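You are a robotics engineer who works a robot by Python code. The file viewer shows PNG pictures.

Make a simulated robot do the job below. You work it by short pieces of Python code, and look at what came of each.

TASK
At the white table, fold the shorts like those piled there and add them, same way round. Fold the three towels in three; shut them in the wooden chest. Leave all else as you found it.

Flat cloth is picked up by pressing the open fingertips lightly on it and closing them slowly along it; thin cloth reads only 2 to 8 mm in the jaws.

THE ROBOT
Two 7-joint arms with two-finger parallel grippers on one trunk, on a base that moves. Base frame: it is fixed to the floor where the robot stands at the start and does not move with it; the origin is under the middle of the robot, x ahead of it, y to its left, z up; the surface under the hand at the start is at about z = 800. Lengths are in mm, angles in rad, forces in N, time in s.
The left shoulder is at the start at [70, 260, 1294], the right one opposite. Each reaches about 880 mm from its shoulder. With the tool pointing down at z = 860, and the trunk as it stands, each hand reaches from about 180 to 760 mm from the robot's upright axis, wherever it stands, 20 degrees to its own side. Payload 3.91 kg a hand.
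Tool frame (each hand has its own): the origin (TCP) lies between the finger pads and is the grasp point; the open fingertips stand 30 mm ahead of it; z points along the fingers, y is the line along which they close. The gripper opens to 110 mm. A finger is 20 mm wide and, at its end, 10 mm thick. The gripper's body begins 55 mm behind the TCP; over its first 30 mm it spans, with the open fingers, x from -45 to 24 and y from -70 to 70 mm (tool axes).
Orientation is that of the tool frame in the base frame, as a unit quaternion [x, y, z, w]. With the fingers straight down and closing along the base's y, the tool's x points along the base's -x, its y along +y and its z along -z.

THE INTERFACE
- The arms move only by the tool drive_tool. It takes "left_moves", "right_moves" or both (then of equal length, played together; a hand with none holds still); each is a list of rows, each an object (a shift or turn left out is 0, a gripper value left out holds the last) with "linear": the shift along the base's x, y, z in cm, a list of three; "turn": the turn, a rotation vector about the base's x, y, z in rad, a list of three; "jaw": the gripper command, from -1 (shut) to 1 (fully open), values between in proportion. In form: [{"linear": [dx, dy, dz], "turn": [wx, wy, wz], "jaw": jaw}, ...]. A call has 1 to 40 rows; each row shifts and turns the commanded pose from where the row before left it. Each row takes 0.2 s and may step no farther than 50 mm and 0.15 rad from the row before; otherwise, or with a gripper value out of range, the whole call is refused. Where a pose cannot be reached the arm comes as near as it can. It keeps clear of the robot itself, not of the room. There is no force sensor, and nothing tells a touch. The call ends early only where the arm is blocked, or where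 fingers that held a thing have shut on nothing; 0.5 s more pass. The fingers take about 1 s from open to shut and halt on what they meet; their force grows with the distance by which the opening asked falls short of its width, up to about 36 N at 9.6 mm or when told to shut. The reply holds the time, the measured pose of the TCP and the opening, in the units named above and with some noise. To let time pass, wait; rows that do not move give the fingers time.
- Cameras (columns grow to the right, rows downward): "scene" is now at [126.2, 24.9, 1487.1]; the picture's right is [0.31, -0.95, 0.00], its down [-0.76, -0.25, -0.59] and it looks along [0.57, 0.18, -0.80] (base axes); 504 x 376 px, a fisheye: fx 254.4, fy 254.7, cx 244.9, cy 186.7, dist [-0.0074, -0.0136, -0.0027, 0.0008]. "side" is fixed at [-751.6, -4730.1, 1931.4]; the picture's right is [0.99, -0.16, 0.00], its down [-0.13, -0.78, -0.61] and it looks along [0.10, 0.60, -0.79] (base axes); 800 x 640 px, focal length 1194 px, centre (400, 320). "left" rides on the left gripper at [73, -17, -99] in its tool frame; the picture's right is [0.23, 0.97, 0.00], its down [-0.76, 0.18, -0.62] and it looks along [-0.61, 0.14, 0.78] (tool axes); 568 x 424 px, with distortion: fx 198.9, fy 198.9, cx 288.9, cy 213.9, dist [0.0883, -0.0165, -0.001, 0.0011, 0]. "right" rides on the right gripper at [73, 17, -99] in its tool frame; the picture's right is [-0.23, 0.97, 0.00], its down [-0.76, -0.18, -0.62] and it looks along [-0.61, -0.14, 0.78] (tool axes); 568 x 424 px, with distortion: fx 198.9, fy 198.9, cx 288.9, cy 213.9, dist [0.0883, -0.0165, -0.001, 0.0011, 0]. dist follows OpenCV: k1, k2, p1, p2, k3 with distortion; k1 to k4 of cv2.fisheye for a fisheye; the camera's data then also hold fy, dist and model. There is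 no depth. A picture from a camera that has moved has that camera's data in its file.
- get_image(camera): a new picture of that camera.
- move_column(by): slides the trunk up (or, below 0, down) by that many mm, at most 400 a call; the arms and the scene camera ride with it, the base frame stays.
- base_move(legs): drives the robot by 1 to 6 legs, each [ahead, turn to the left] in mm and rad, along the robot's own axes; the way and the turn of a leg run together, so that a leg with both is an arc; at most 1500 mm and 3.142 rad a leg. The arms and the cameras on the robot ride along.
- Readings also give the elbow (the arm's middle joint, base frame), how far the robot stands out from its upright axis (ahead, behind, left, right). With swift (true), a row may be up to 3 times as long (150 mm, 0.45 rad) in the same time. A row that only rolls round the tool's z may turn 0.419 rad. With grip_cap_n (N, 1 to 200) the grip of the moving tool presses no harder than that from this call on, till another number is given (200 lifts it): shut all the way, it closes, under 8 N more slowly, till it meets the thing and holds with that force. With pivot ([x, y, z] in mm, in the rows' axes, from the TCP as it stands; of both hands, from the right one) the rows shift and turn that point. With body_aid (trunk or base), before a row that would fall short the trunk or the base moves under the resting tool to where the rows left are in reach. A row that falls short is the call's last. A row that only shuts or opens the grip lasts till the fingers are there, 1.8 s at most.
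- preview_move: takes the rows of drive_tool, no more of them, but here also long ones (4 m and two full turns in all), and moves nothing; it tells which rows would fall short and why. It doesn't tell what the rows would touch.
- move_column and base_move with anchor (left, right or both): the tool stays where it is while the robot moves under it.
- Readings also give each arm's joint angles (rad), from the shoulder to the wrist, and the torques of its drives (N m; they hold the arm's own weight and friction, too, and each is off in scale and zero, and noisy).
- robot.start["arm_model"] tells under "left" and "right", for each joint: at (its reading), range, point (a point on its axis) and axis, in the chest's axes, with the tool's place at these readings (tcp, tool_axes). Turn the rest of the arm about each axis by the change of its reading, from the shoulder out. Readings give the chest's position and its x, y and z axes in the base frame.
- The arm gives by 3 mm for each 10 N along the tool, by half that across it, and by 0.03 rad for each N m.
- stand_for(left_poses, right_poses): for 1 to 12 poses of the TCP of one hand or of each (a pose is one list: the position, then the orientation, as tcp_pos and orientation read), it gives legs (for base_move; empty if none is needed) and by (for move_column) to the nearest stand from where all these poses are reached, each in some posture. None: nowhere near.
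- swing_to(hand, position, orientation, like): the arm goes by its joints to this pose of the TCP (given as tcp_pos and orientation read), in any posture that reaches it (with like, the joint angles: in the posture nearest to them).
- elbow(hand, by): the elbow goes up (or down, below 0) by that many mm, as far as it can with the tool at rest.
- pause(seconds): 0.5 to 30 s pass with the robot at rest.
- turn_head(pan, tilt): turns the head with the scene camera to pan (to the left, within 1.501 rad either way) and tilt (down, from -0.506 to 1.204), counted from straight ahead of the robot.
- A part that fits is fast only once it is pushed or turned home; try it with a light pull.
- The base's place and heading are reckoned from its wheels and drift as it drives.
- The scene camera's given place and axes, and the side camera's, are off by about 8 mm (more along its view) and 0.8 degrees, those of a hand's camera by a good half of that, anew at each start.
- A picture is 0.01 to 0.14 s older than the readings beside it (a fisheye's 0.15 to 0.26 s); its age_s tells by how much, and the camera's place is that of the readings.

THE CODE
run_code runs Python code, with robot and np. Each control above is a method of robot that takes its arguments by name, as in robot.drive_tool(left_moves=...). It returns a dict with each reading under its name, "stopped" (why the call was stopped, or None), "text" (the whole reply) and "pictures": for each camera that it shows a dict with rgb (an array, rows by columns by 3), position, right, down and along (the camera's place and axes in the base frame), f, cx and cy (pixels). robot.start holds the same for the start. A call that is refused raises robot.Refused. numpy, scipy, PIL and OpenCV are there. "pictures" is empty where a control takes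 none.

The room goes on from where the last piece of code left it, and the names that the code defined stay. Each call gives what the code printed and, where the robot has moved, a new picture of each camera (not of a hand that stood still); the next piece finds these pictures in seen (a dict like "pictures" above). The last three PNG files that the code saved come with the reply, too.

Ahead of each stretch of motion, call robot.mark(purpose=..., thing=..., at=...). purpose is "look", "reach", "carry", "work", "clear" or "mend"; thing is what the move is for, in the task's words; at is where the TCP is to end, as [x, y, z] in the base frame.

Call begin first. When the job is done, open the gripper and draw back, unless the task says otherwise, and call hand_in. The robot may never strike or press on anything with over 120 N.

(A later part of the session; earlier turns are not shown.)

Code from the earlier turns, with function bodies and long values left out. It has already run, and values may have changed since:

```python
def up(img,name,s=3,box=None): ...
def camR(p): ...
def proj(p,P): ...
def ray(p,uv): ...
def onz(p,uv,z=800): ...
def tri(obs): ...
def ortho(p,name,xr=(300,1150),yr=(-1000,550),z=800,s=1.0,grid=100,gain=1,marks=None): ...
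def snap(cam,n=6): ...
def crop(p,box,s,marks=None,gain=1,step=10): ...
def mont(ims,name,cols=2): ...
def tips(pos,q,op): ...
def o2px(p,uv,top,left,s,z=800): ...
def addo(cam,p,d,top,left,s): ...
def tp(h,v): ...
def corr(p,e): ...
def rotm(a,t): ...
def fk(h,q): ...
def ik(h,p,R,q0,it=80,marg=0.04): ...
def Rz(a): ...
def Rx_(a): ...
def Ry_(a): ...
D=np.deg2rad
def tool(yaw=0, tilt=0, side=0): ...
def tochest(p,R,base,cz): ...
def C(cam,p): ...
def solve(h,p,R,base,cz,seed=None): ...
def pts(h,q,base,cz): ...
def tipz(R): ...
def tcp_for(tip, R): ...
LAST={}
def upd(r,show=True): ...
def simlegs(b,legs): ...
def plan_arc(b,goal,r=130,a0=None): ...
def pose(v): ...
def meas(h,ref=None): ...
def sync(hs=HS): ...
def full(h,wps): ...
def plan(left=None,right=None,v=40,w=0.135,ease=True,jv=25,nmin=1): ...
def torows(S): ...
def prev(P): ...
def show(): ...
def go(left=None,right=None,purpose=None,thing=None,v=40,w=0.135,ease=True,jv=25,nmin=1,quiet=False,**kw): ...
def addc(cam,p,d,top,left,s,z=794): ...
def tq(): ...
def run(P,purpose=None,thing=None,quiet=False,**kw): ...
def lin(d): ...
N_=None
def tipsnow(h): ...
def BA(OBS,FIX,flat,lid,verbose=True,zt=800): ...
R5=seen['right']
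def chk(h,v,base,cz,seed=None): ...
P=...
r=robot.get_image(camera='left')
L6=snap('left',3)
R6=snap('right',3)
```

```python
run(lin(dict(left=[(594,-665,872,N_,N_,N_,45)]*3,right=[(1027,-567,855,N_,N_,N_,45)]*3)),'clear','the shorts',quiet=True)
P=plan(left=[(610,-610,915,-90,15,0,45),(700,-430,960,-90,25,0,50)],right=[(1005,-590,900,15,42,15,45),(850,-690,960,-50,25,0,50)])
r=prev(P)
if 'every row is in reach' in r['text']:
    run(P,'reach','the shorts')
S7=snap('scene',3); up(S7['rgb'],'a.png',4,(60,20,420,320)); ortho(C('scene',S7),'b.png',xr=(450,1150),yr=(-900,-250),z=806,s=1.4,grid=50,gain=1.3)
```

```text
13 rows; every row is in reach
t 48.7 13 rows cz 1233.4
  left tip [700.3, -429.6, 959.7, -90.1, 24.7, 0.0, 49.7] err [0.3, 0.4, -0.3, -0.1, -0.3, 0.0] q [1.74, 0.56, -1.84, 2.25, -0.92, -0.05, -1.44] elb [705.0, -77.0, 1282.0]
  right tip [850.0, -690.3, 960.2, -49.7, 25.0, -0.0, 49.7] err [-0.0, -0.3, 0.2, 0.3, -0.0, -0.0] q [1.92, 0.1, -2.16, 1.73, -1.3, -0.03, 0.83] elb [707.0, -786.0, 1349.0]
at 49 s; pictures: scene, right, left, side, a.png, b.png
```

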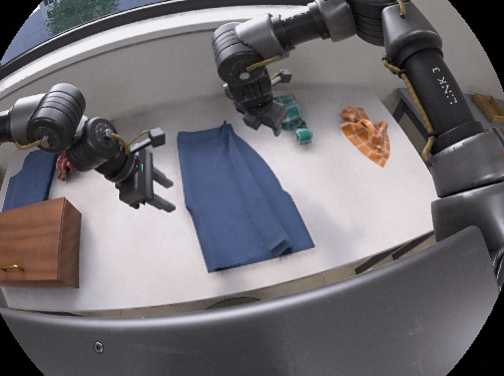

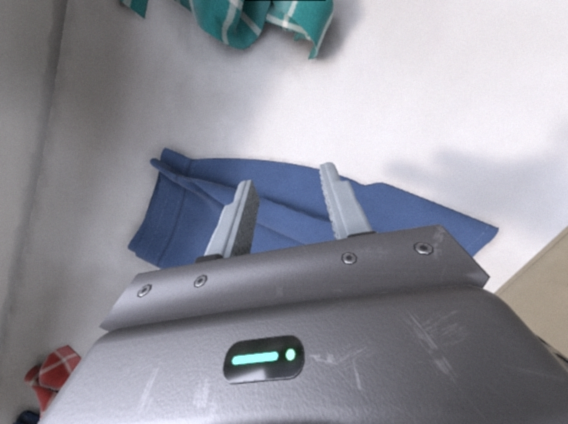

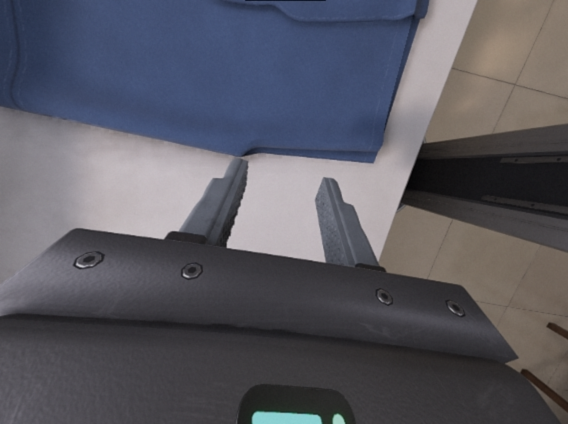

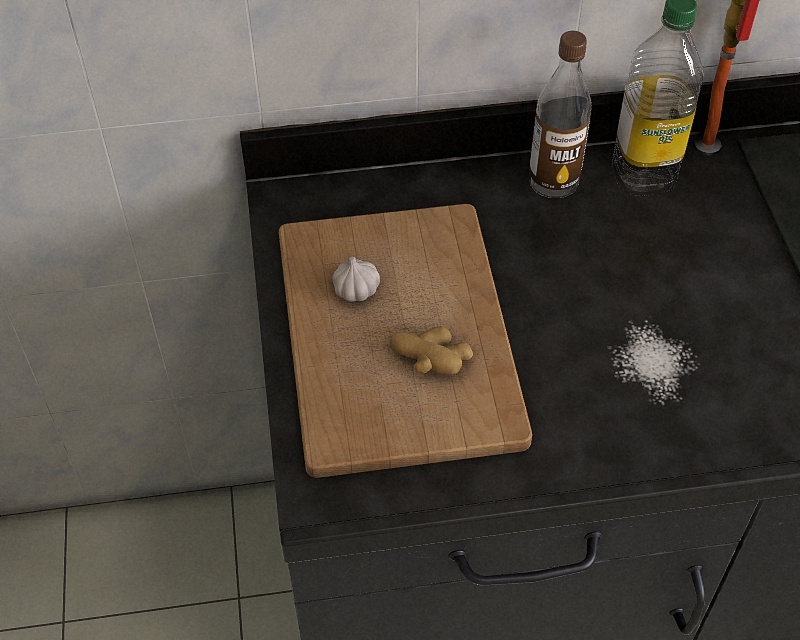

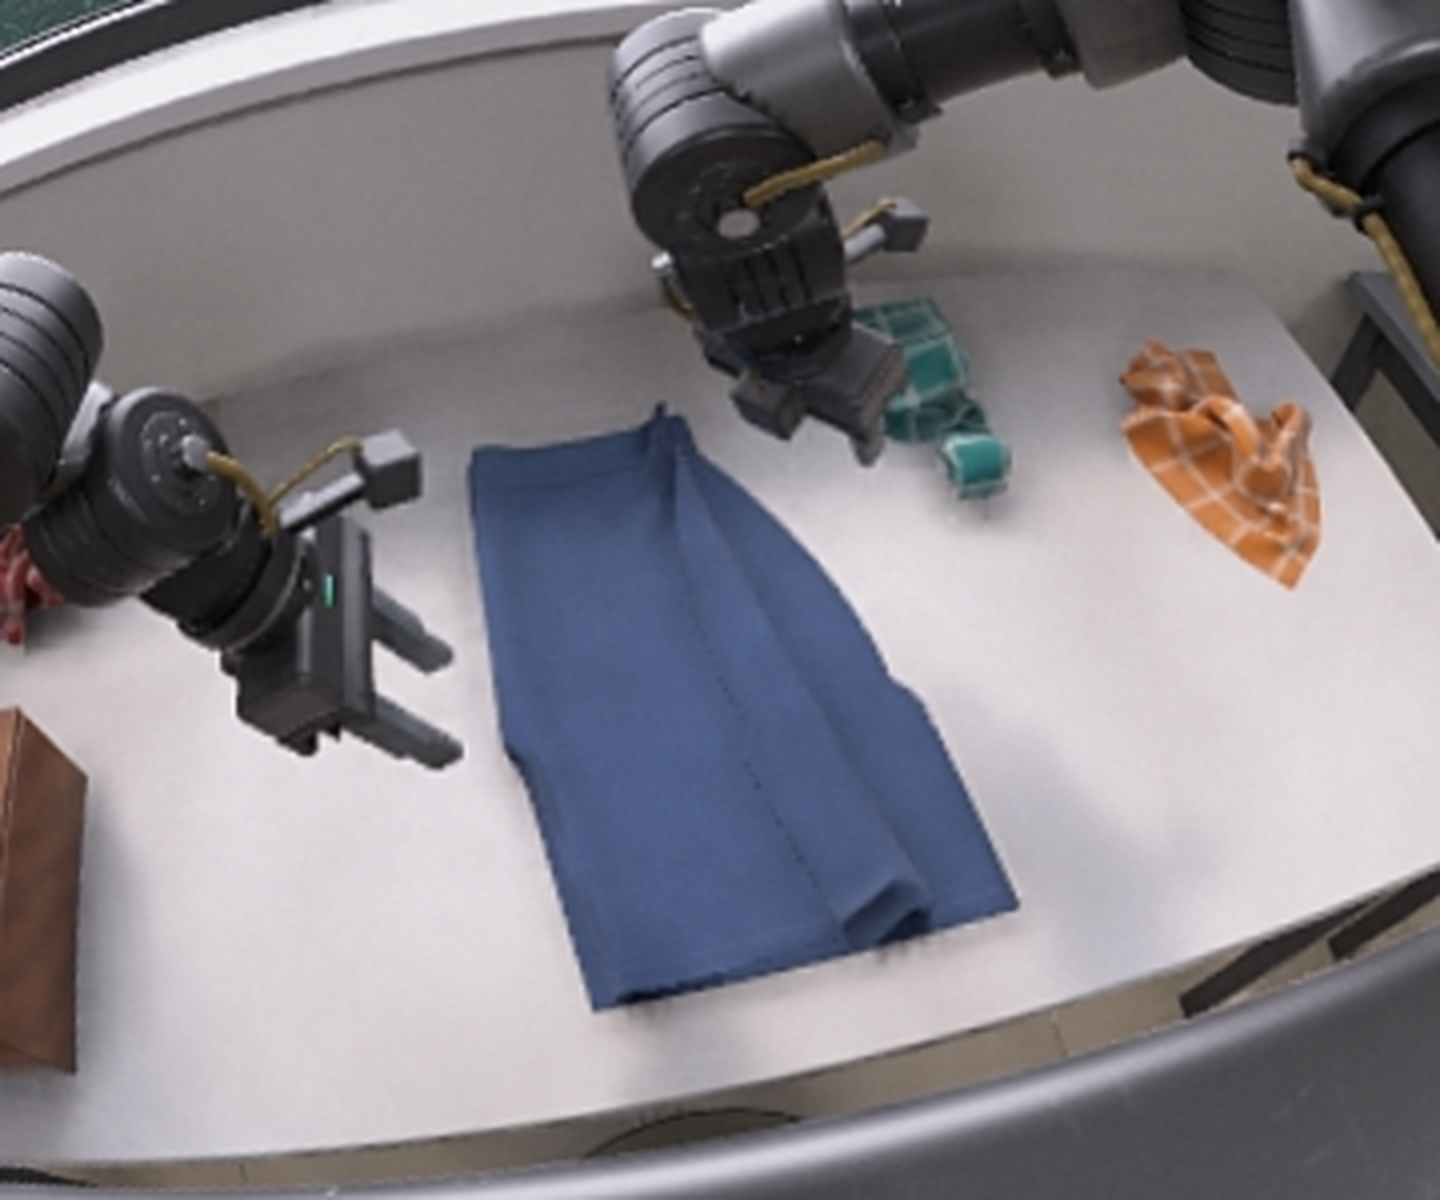

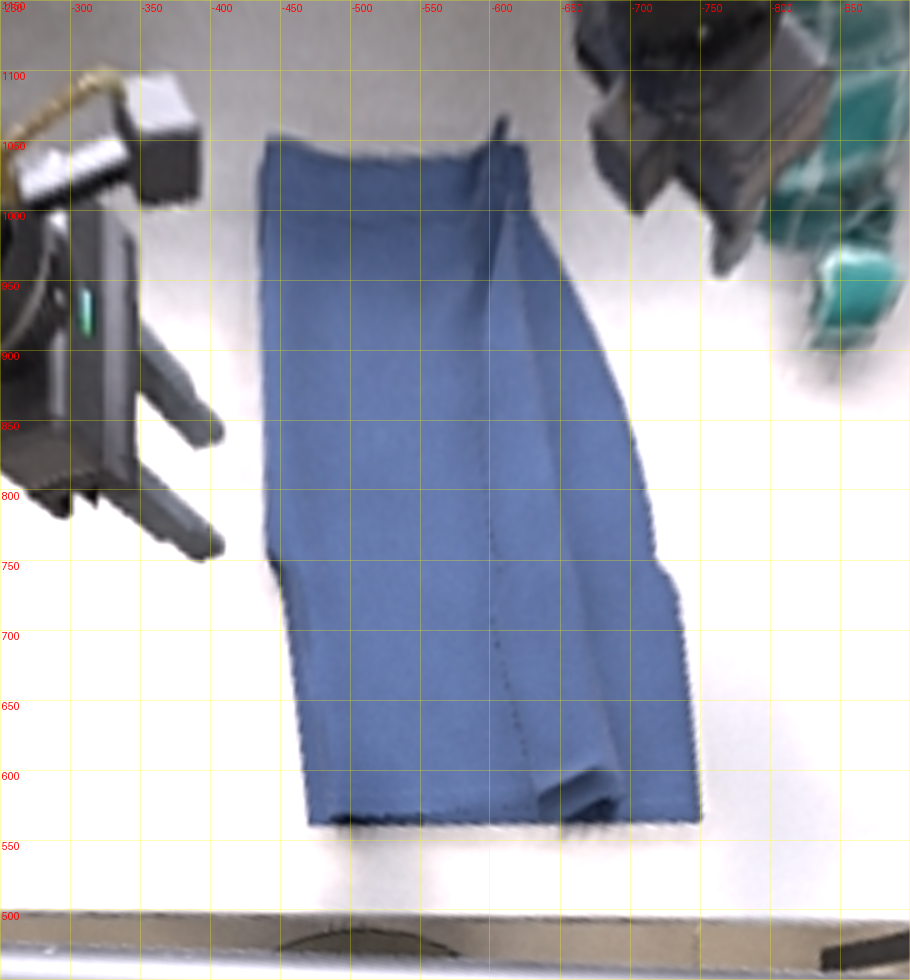

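```python
P=plan(left=[(762,-470,860,-90,30,0,60),(768,-487,815,-90,30,0,60)],right=[(730,-610,880,-85,3,0,100),(715,-585,826,-90,0,0,110)],v=30)
r=prev(P)
if 'every row is in reach' in r['text']:
    run(P,'mend','the shorts')
    go(left=[(768,-487,810)])
    R8=snap('right',3); L8=snap('left',3)
    ortho(C('right',R8),'a.png',xr=(500,1000),yr=(-800,-400),z=808,s=2.5,grid=25,gain=1.4)
    ortho(C('left',L8),'b.png',xr=(500,1100),yr=(-800,-400),z=808,s=2,grid=25,gain=1.6)
```

```text
10 rows; every row is in reach
t 51.2 10 rows cz 1233.8
  left tip [767.9, -486.3, 815.1, -89.9, 29.9, -0.1, 60.5] err [-0.1, 0.7, 0.1, 0.1, -0.1, -0.1] q [1.39, 0.42, -1.9, 1.76, -0.7, -0.1, -1.87] elb [720.0, -127.0, 1160.0]
  right tip [715.1, -584.3, 826.1, -89.8, 0.1, -0.1, 109.9] err [0.1, 0.7, 0.1, 0.2, 0.1, -0.1] q [1.62, 0.1, -2.09, 1.86, -1.06, -0.09, 1.68] elb [724.0, -787.0, 1239.0]
t 51.8 1 rows cz 1233.8
  left tip [767.6, -486.3, 810.4, -89.9, 29.9, -0.1, 60.5] err [-0.4, 0.7, 0.4, 0.1, -0.1, -0.1] q [1.38, 0.42, -1.9, 1.75, -0.69, -0.1, -1.88] elb [719.0, -127.0, 1156.0]
  right tip [715.2, -584.5, 826.1, -89.7, 0.1, -0.1, 109.9] err [0.2, 0.5, 0.1, 0.3, 0.1, -0.1] q [1.62, 0.1, -2.09, 1.86, -1.06, -0.09, 1.68] elb [724.0, -787.0, 1239.0]
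at 52 s; pictures: scene, right, left, side, a.png, b.png
```

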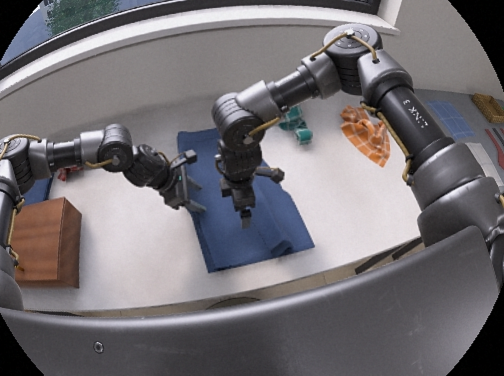

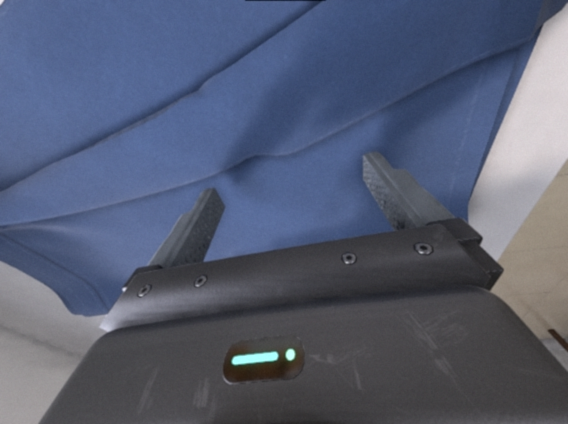

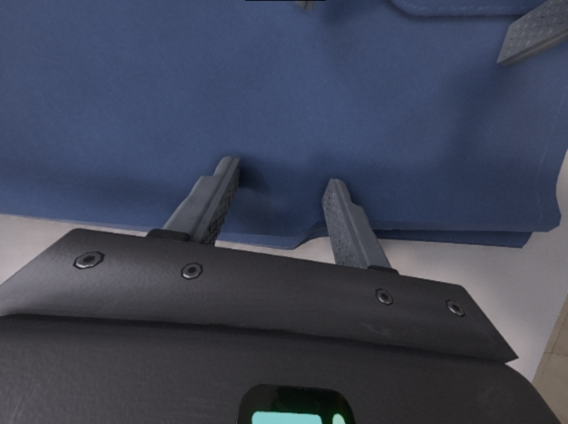

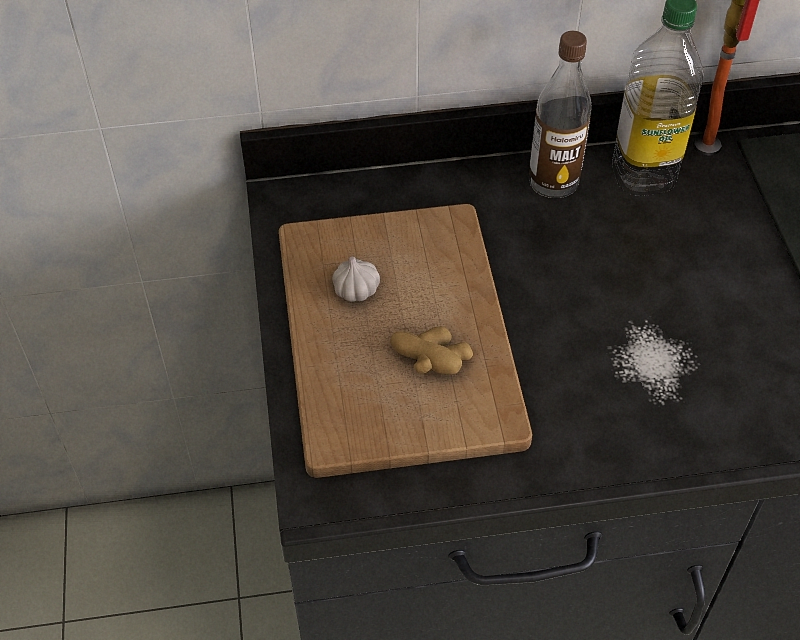

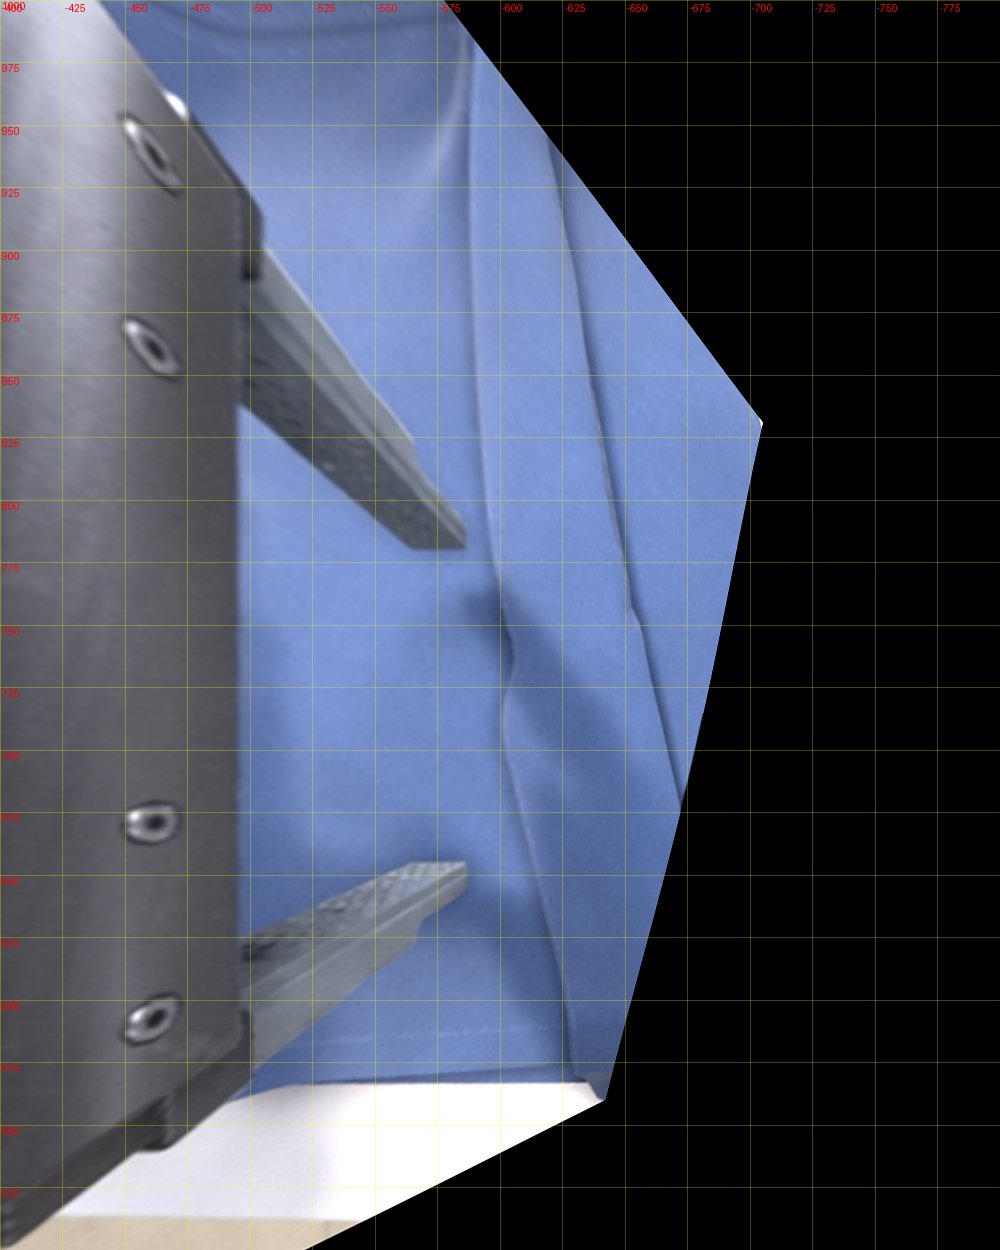

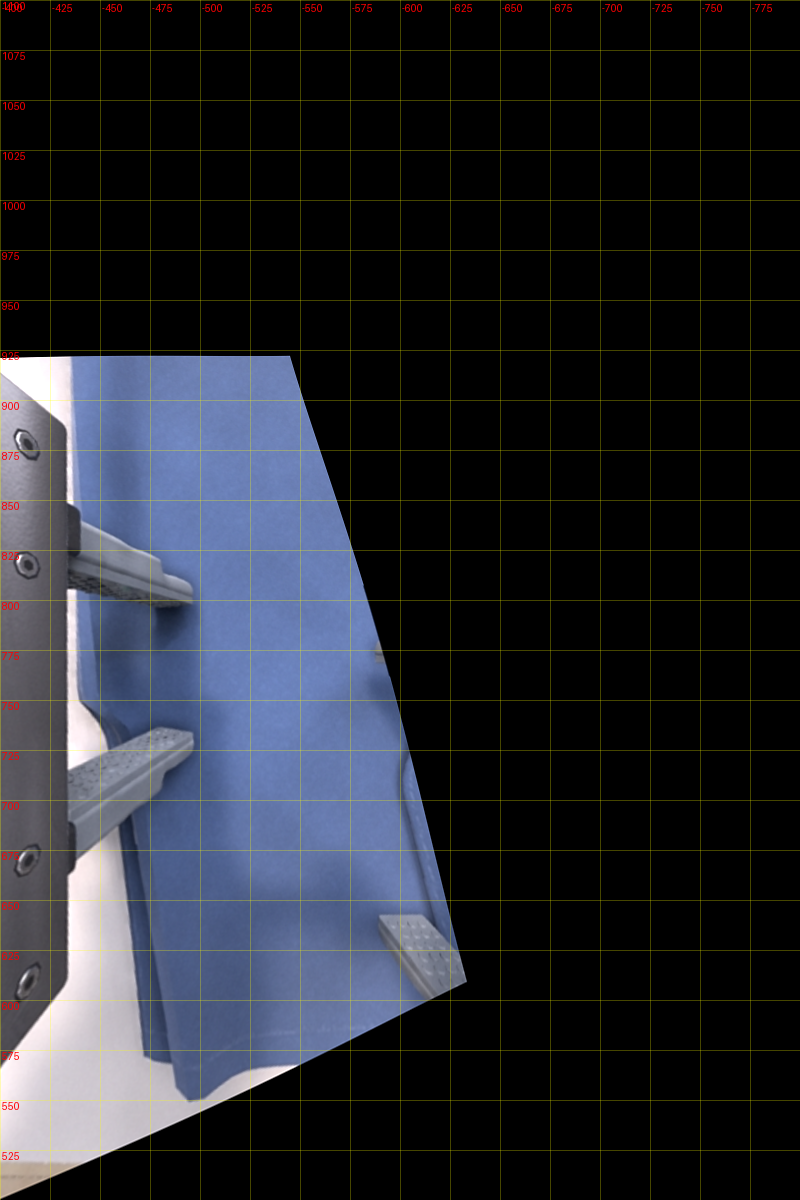

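```python
go(left=[(768,-487,807)],right=[(715,-578,805.5)],v=15,purpose='mend',thing='the shorts')
go(right=[(715,-675,805.5)],v=15,purpose='mend',thing='the shorts')
S8=snap('scene',3); up(S8['rgb'],'a.png',6,(160,110,340,290))
```

```text
t 52.7 2 rows cz 1233.9
  left tip [767.9, -486.4, 809.4, -90.0, 30.0, 0.0, 60.5] err [-0.1, 0.6, 2.4, 0.0, -0.0, 0.0] q [1.38, 0.42, -1.9, 1.75, -0.68, -0.1, -1.88] elb [718.9, -127.0, 1155.0]
  right tip [714.8, -577.9, 806.1, -89.7, 0.2, -0.1, 109.9] err [-0.2, 0.1, 0.6, 0.3, 0.2, -0.1] q [1.58, 0.08, -2.1, 1.81, -1.05, -0.11, 1.66] elb [725.0, -778.0, 1221.0]
t 54.5 8 rows cz 1233.4
  left tip [767.9, -486.5, 809.4, -90.0, 30.0, 0.0, 60.5] err [-0.1, 0.5, 2.4, 0.0, -0.0, 0.0] q [1.38, 0.42, -1.9, 1.75, -0.68, -0.1, -1.88] elb [718.9, -127.0, 1155.0]
  right tip [714.8, -674.4, 805.9, -89.7, -0.0, 0.0, 109.9] err [-0.2, 0.6, 0.4, 0.3, 0.0, 0.0] q [1.61, 0.32, -2.17, 1.94, -1.01, -0.17, 1.52] elb [709.0, -870.0, 1230.0]
at 55 s; pictures: scene, right, side, a.png
```

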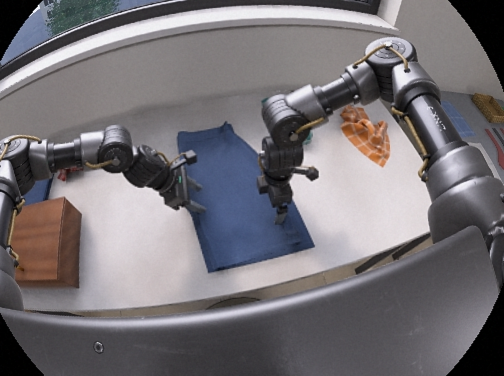

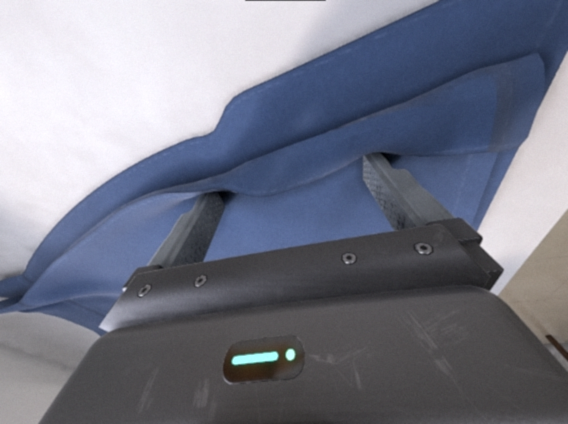

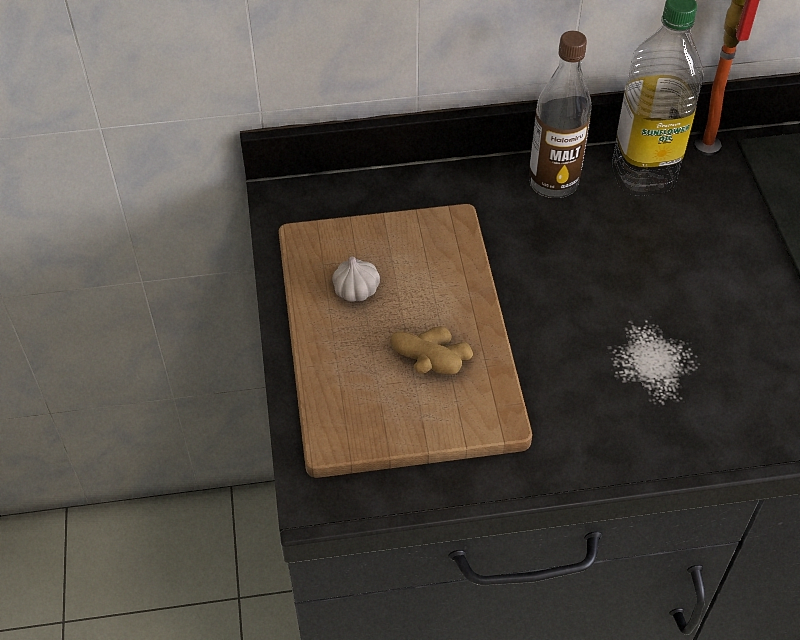

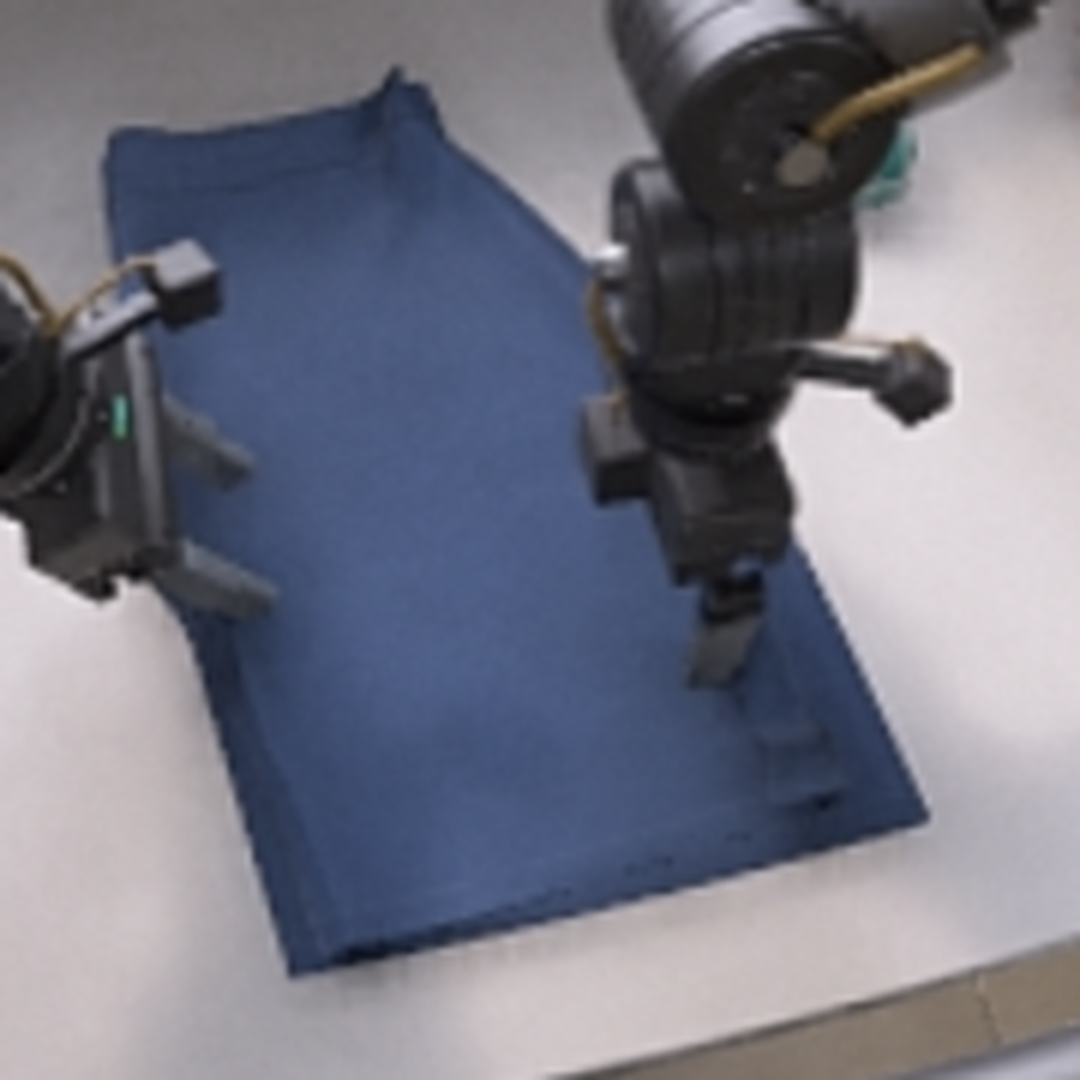

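```python
go(right=[(708,-720,807),(700,-775,807.5),(705,-790,850)],v=18,purpose='mend',thing='the shorts')
S8=snap('scene',3); up(S8['rgb'],'a.png',6,(160,110,340,290)); R8=snap('right',3)
ortho(C('right',R8),'b.png',xr=(500,1100),yr=(-850,-400),z=804,s=2,grid=25,gain=1.4)
```

```text
t 57.1 10 rows cz 1233.5
  left tip [767.9, -486.4, 809.4, -90.0, 30.0, 0.0, 60.5] err [-0.1, 0.6, 2.4, 0.0, -0.0, 0.0] q [1.38, 0.42, -1.9, 1.75, -0.69, -0.1, -1.88] elb [718.9, -127.0, 1155.0]
  right tip [704.4, -790.1, 850.6, -89.7, 0.1, -0.1, 109.9] err [-0.6, -0.1, 0.6, 0.3, 0.1, -0.1] q [1.71, 0.67, -2.15, 2.09, -1.08, -0.14, 1.31] elb [650.0, -987.0, 1260.0]
at 57 s; pictures: scene, right, side, a.png, b.png
```

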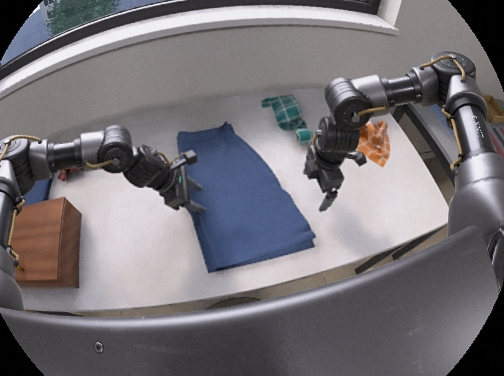

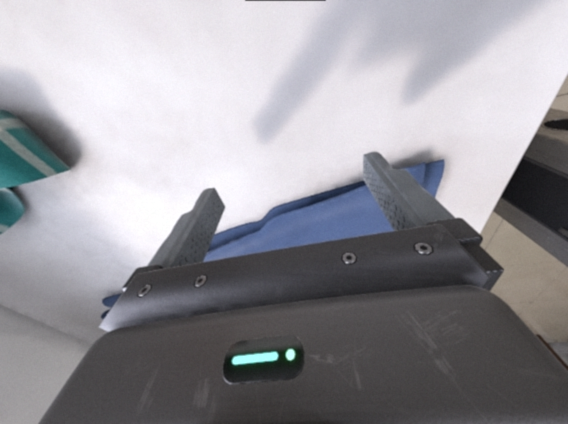

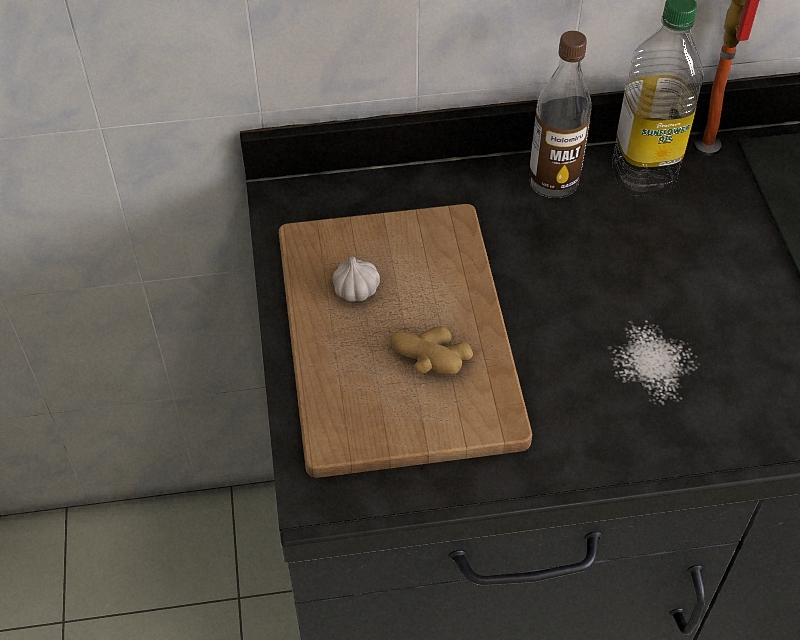

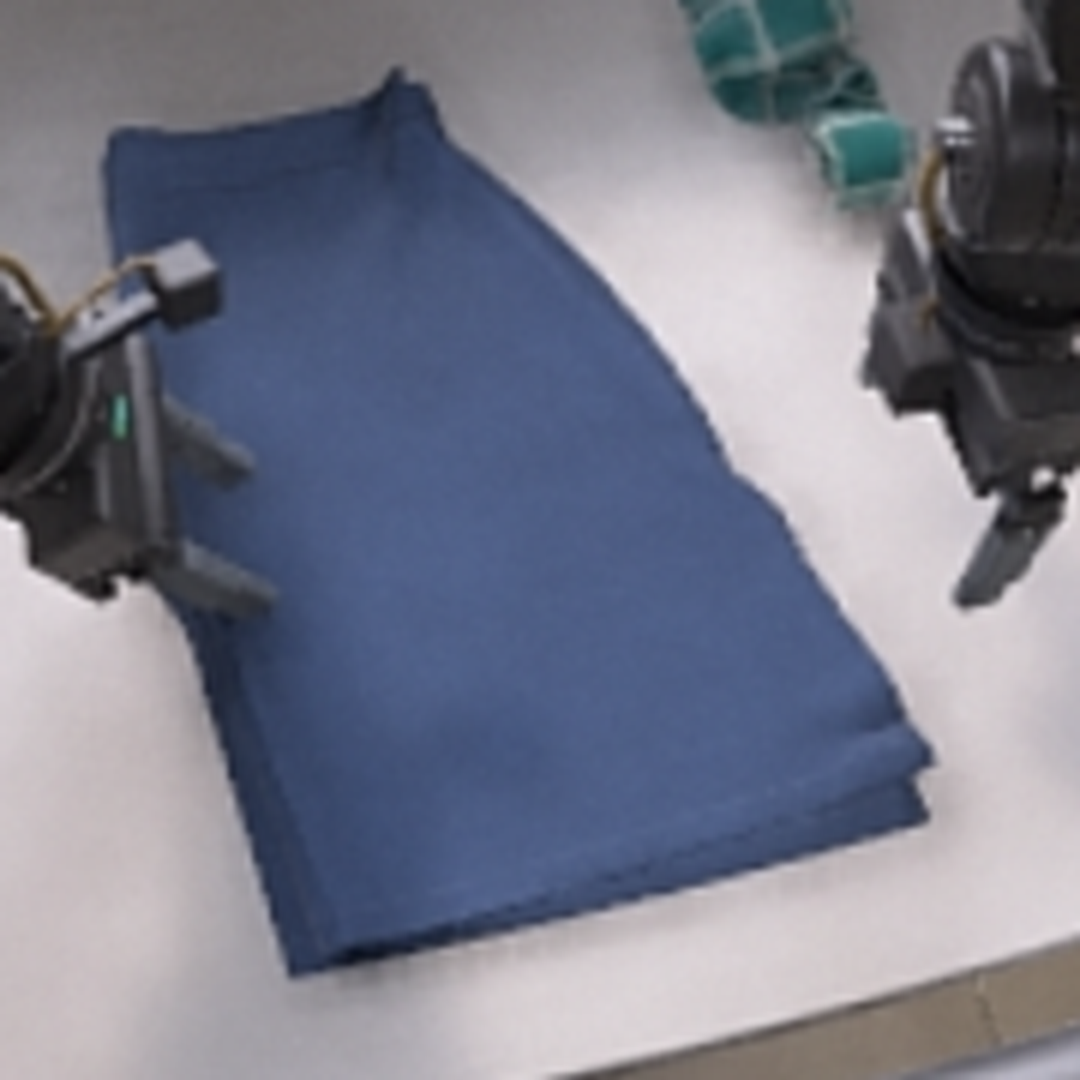

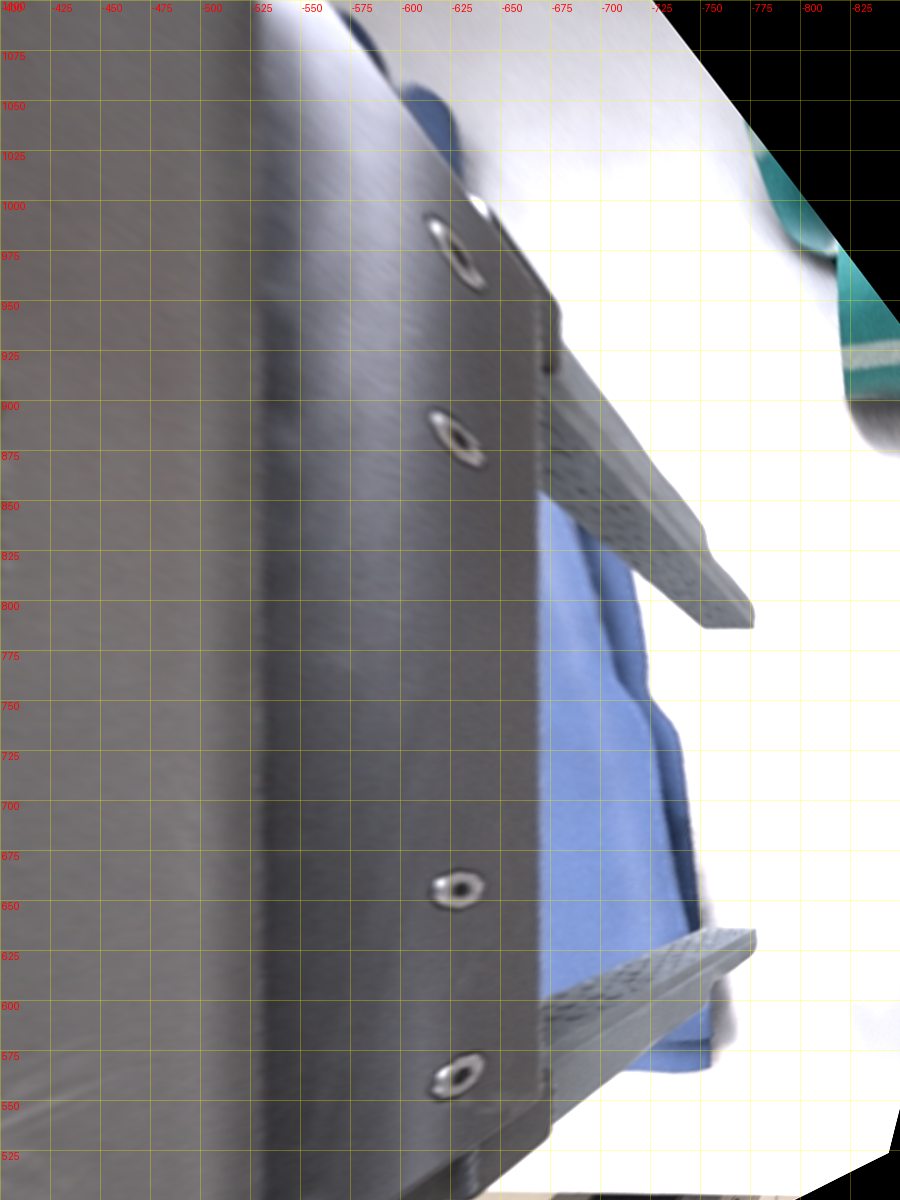

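```python
P=plan(right=[(850,-680,880,-55,15,0,60),(985,-555,845,-25,30,0,30)])
r=prev(P)
if 'every row is in reach' in r['text']:
    run(P,'mend','the shorts')
    R8=snap('right',3); crop(R8,(150,60,430,260),5,gain=1.8,step=0).save('a.png')
    ortho(C('right',R8),'b.png',xr=(900,1100),yr=(-700,-400),z=806,s=4,grid=25,gain=1.6)
```

```text
12 rows; every row is in reach
t 59.9 12 rows cz 1233.8
  left tip [767.8, -486.7, 809.4, -90.0, 30.0, -0.2, 60.2] err [-0.2, 0.3, 2.4, -0.0, -0.0, -0.2] q [1.38, 0.42, -1.91, 1.75, -0.68, -0.1, -1.88] elb [719.0, -128.0, 1156.0]
  right tip [984.7, -554.5, 845.0, -25.0, 29.9, -0.0, 30.1] err [-0.3, 0.5, 0.0, 0.0, -0.1, -0.0] q [1.49, -0.26, -2.11, 0.75, -1.11, -0.2, -0.08] elb [707.0, -653.0, 1190.0]
at 60 s; pictures: scene, right, side, a.png, b.png
```

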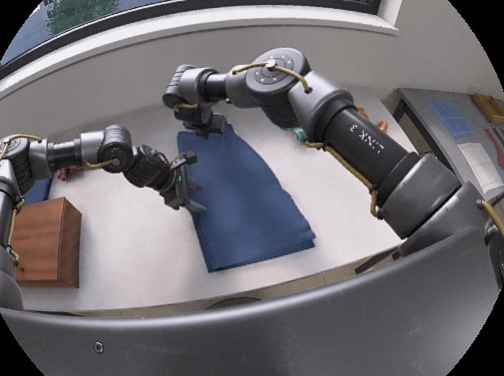

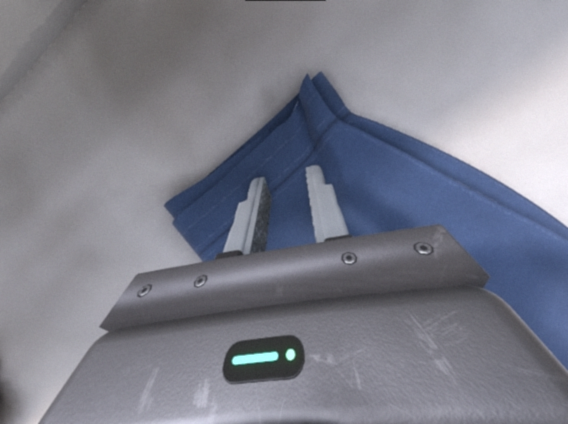

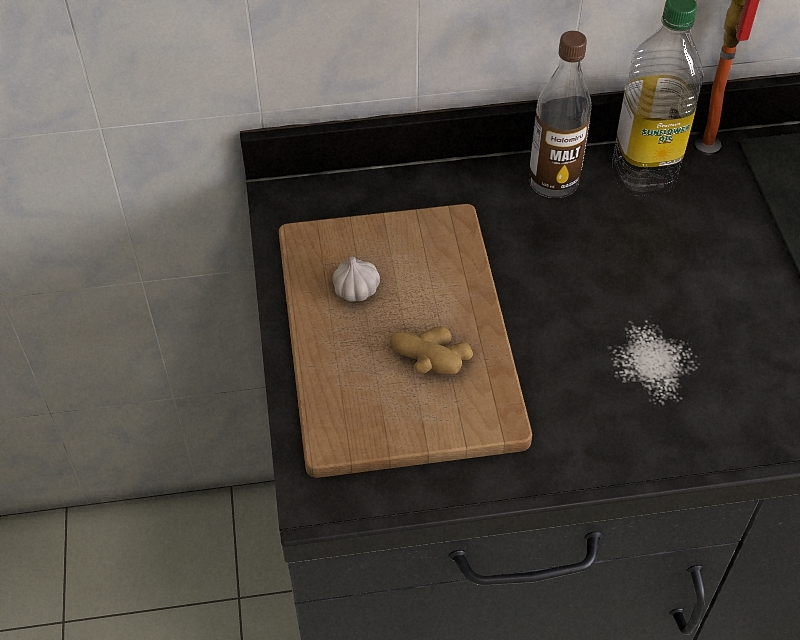

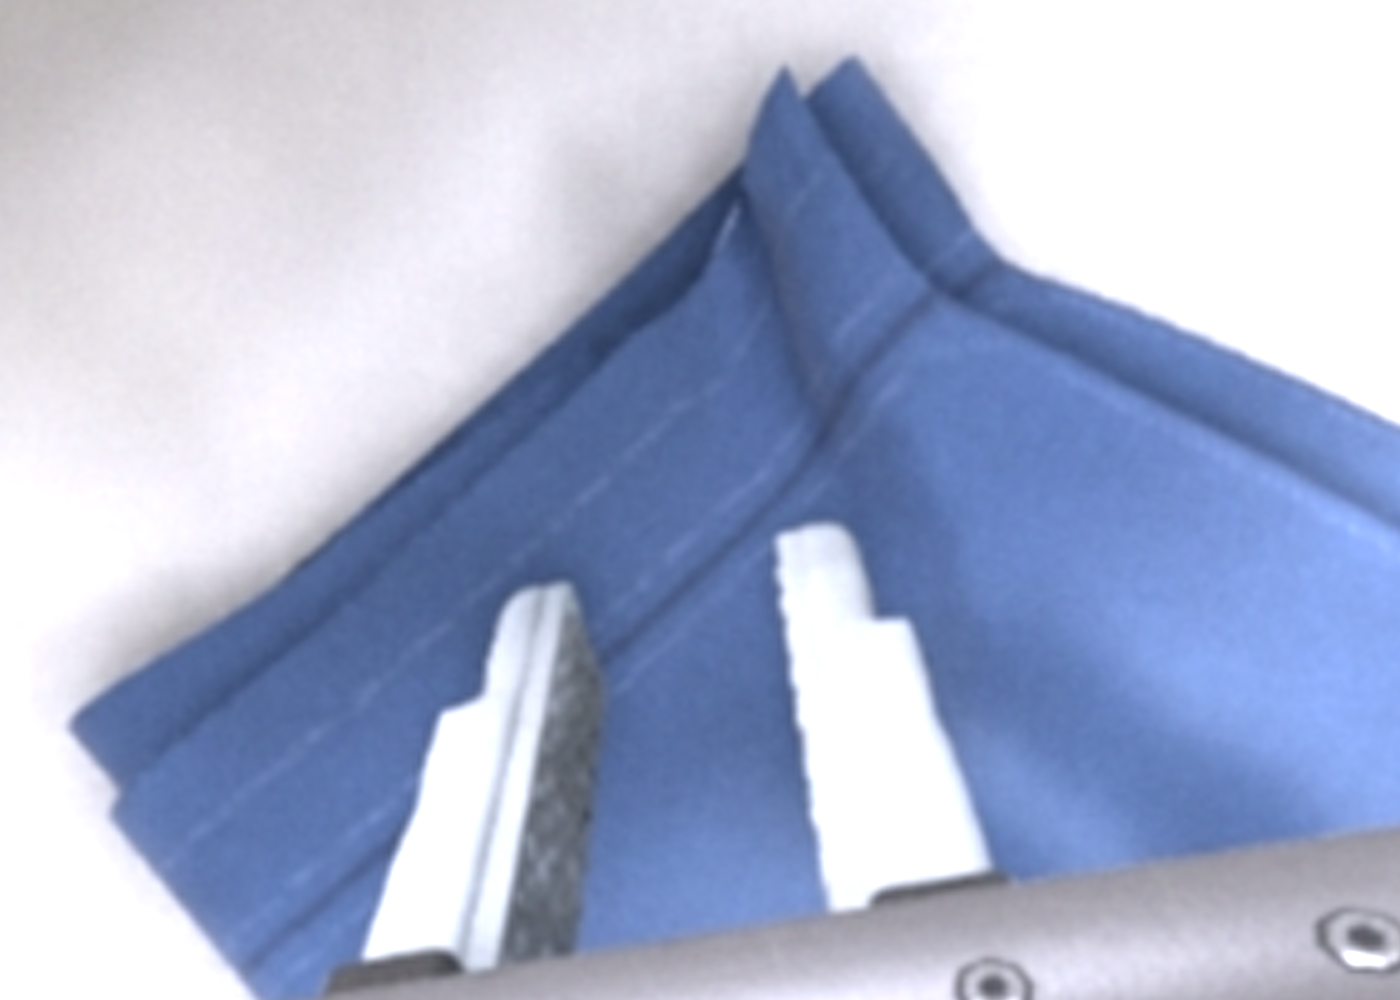

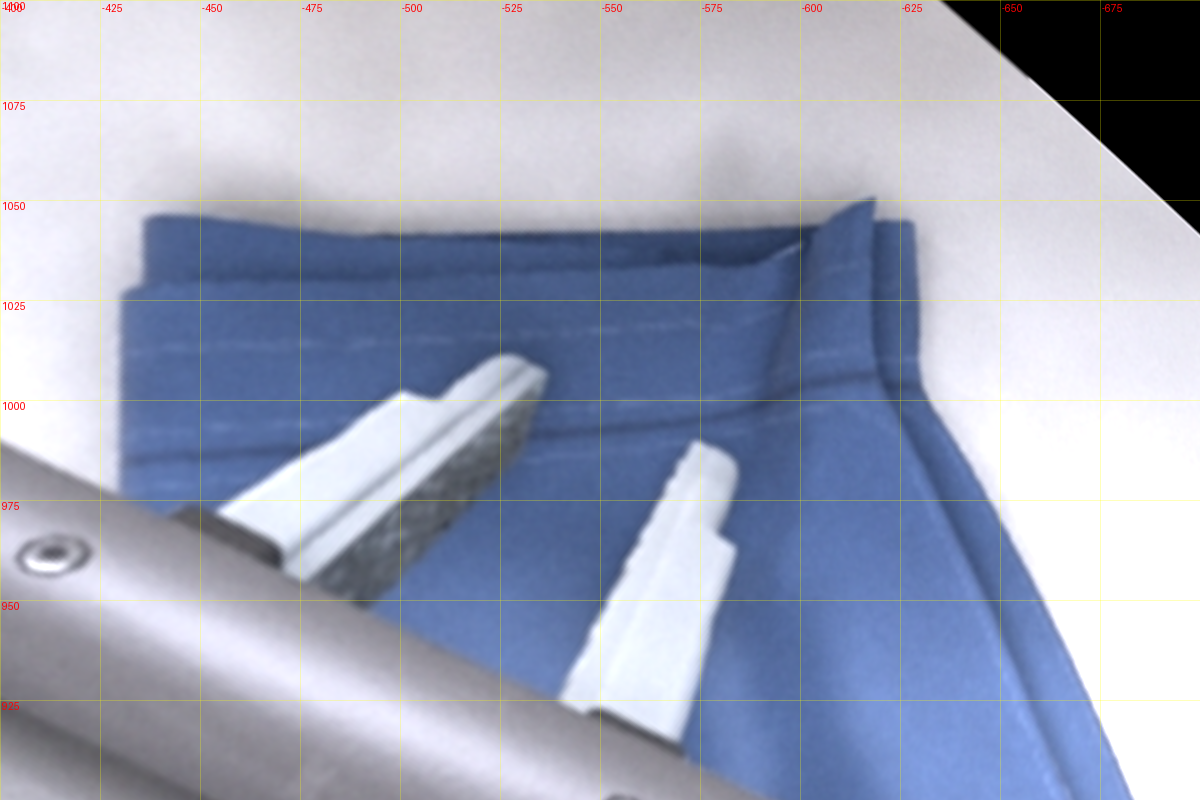

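```python
P=plan(right=[(1008,-565,812.5,-25,30,0,16),(1022,-600,812,-25,30,0,16),(1034,-645,811,-28,30,0,16),(1010,-680,850,-40,30,0,30),(860,-690,875,-75,30,0,60),(775,-682,830,-90,30,0,60)],v=26)
r=prev(P)
for hd,bx,by in[(10,350,100),(10,350,60),(15,350,60),(20,340,60),(20,340,20),(5,380,100),(0,380,130)]:
    base=(bx,by,D(hd)); print(base[:2],hd,[chk(h,v,base,1260)[0] for h,v in[('left',(912,360,1080,0,30,35)),('right',(1107,360,1080,0,32,35)),('left',(912,230,960,0,30,30)),('right',(1107,230,960,0,32,30)),('left',(912,97,838,0,30,0)),('left',(912,97,838,0,30,28)),('right',(1107,97,838,0,32,28))]])
```

```text
19 rows; every row is in reach
(350, 100) 10 [0, 0, 0, 0, 0, 0, 0]
(350, 60) 10 [0, 14, 0, 0, 0, 0, 0]
(350, 60) 15 [0, 0, 0, 0, 0, 0, 0]
(340, 60) 20 [0, 0, 2, 0, 0, 8, 0]
(340, 20) 20 [0, 0, 0, 0, 0, 0, 0]
(380, 100) 5 [0, 0, 0, 0, 0, 21, 0]
(380, 130) 0 [0, 6, 0, 0, 0, 28, 0]
at 60 s; pictures: scene, side
```

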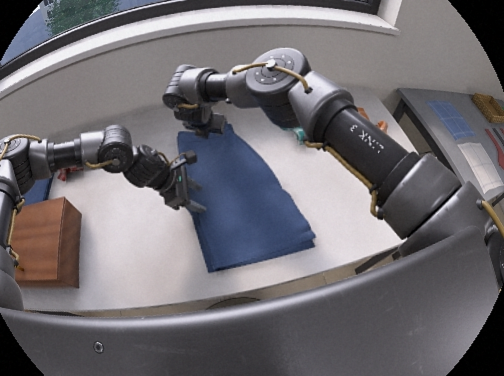

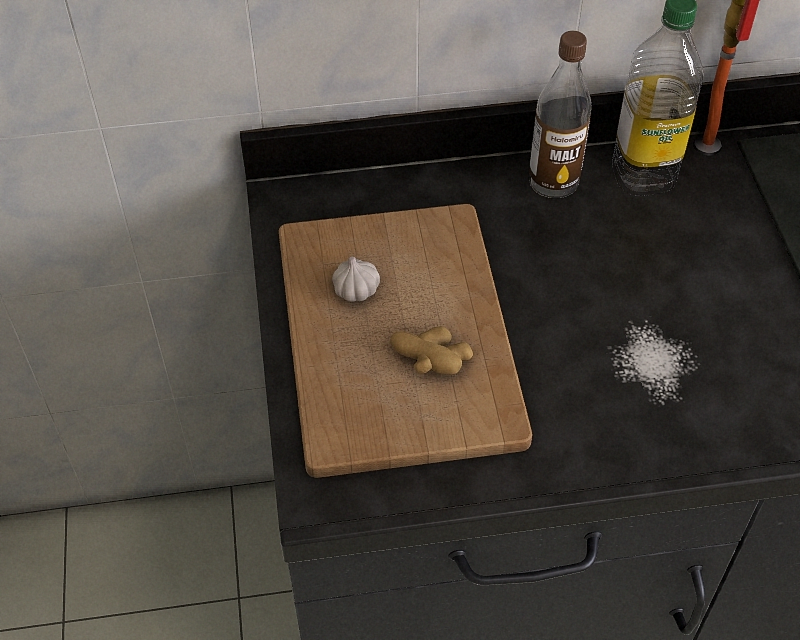

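```python
run(P,'mend','the shorts')
S9=snap('scene',3); R9=snap('right',3)
ortho(C('scene',S9),'a.png',xr=(500,1100),yr=(-850,-350),z=805,s=1.8,grid=50,gain=1.2)
ortho(C('right',R9),'b.png',xr=(520,1020),yr=(-800,-550),z=804,s=2.4,grid=25,gain=1.4)
```

```text
t 64.1 19 rows cz 1234.3
  left tip [768.0, -487.0, 809.4, -90.0, 30.0, 0.0, 60.2] err [0.0, 0.0, 2.4, 0.0, -0.0, 0.0] q [1.38, 0.42, -1.91, 1.75, -0.68, -0.1, -1.88] elb [719.0, -128.0, 1157.0]
  right tip [774.1, -681.9, 830.6, -89.9, 30.0, -0.2, 59.8] err [-0.9, 0.1, 0.6, 0.1, -0.0, -0.2] q [1.65, -0.13, -2.33, 1.5, -1.34, 0.13, 1.54] elb [721.0, -703.0, 1242.0]
at 64 s; pictures: scene, right, side, a.png, b.png
```

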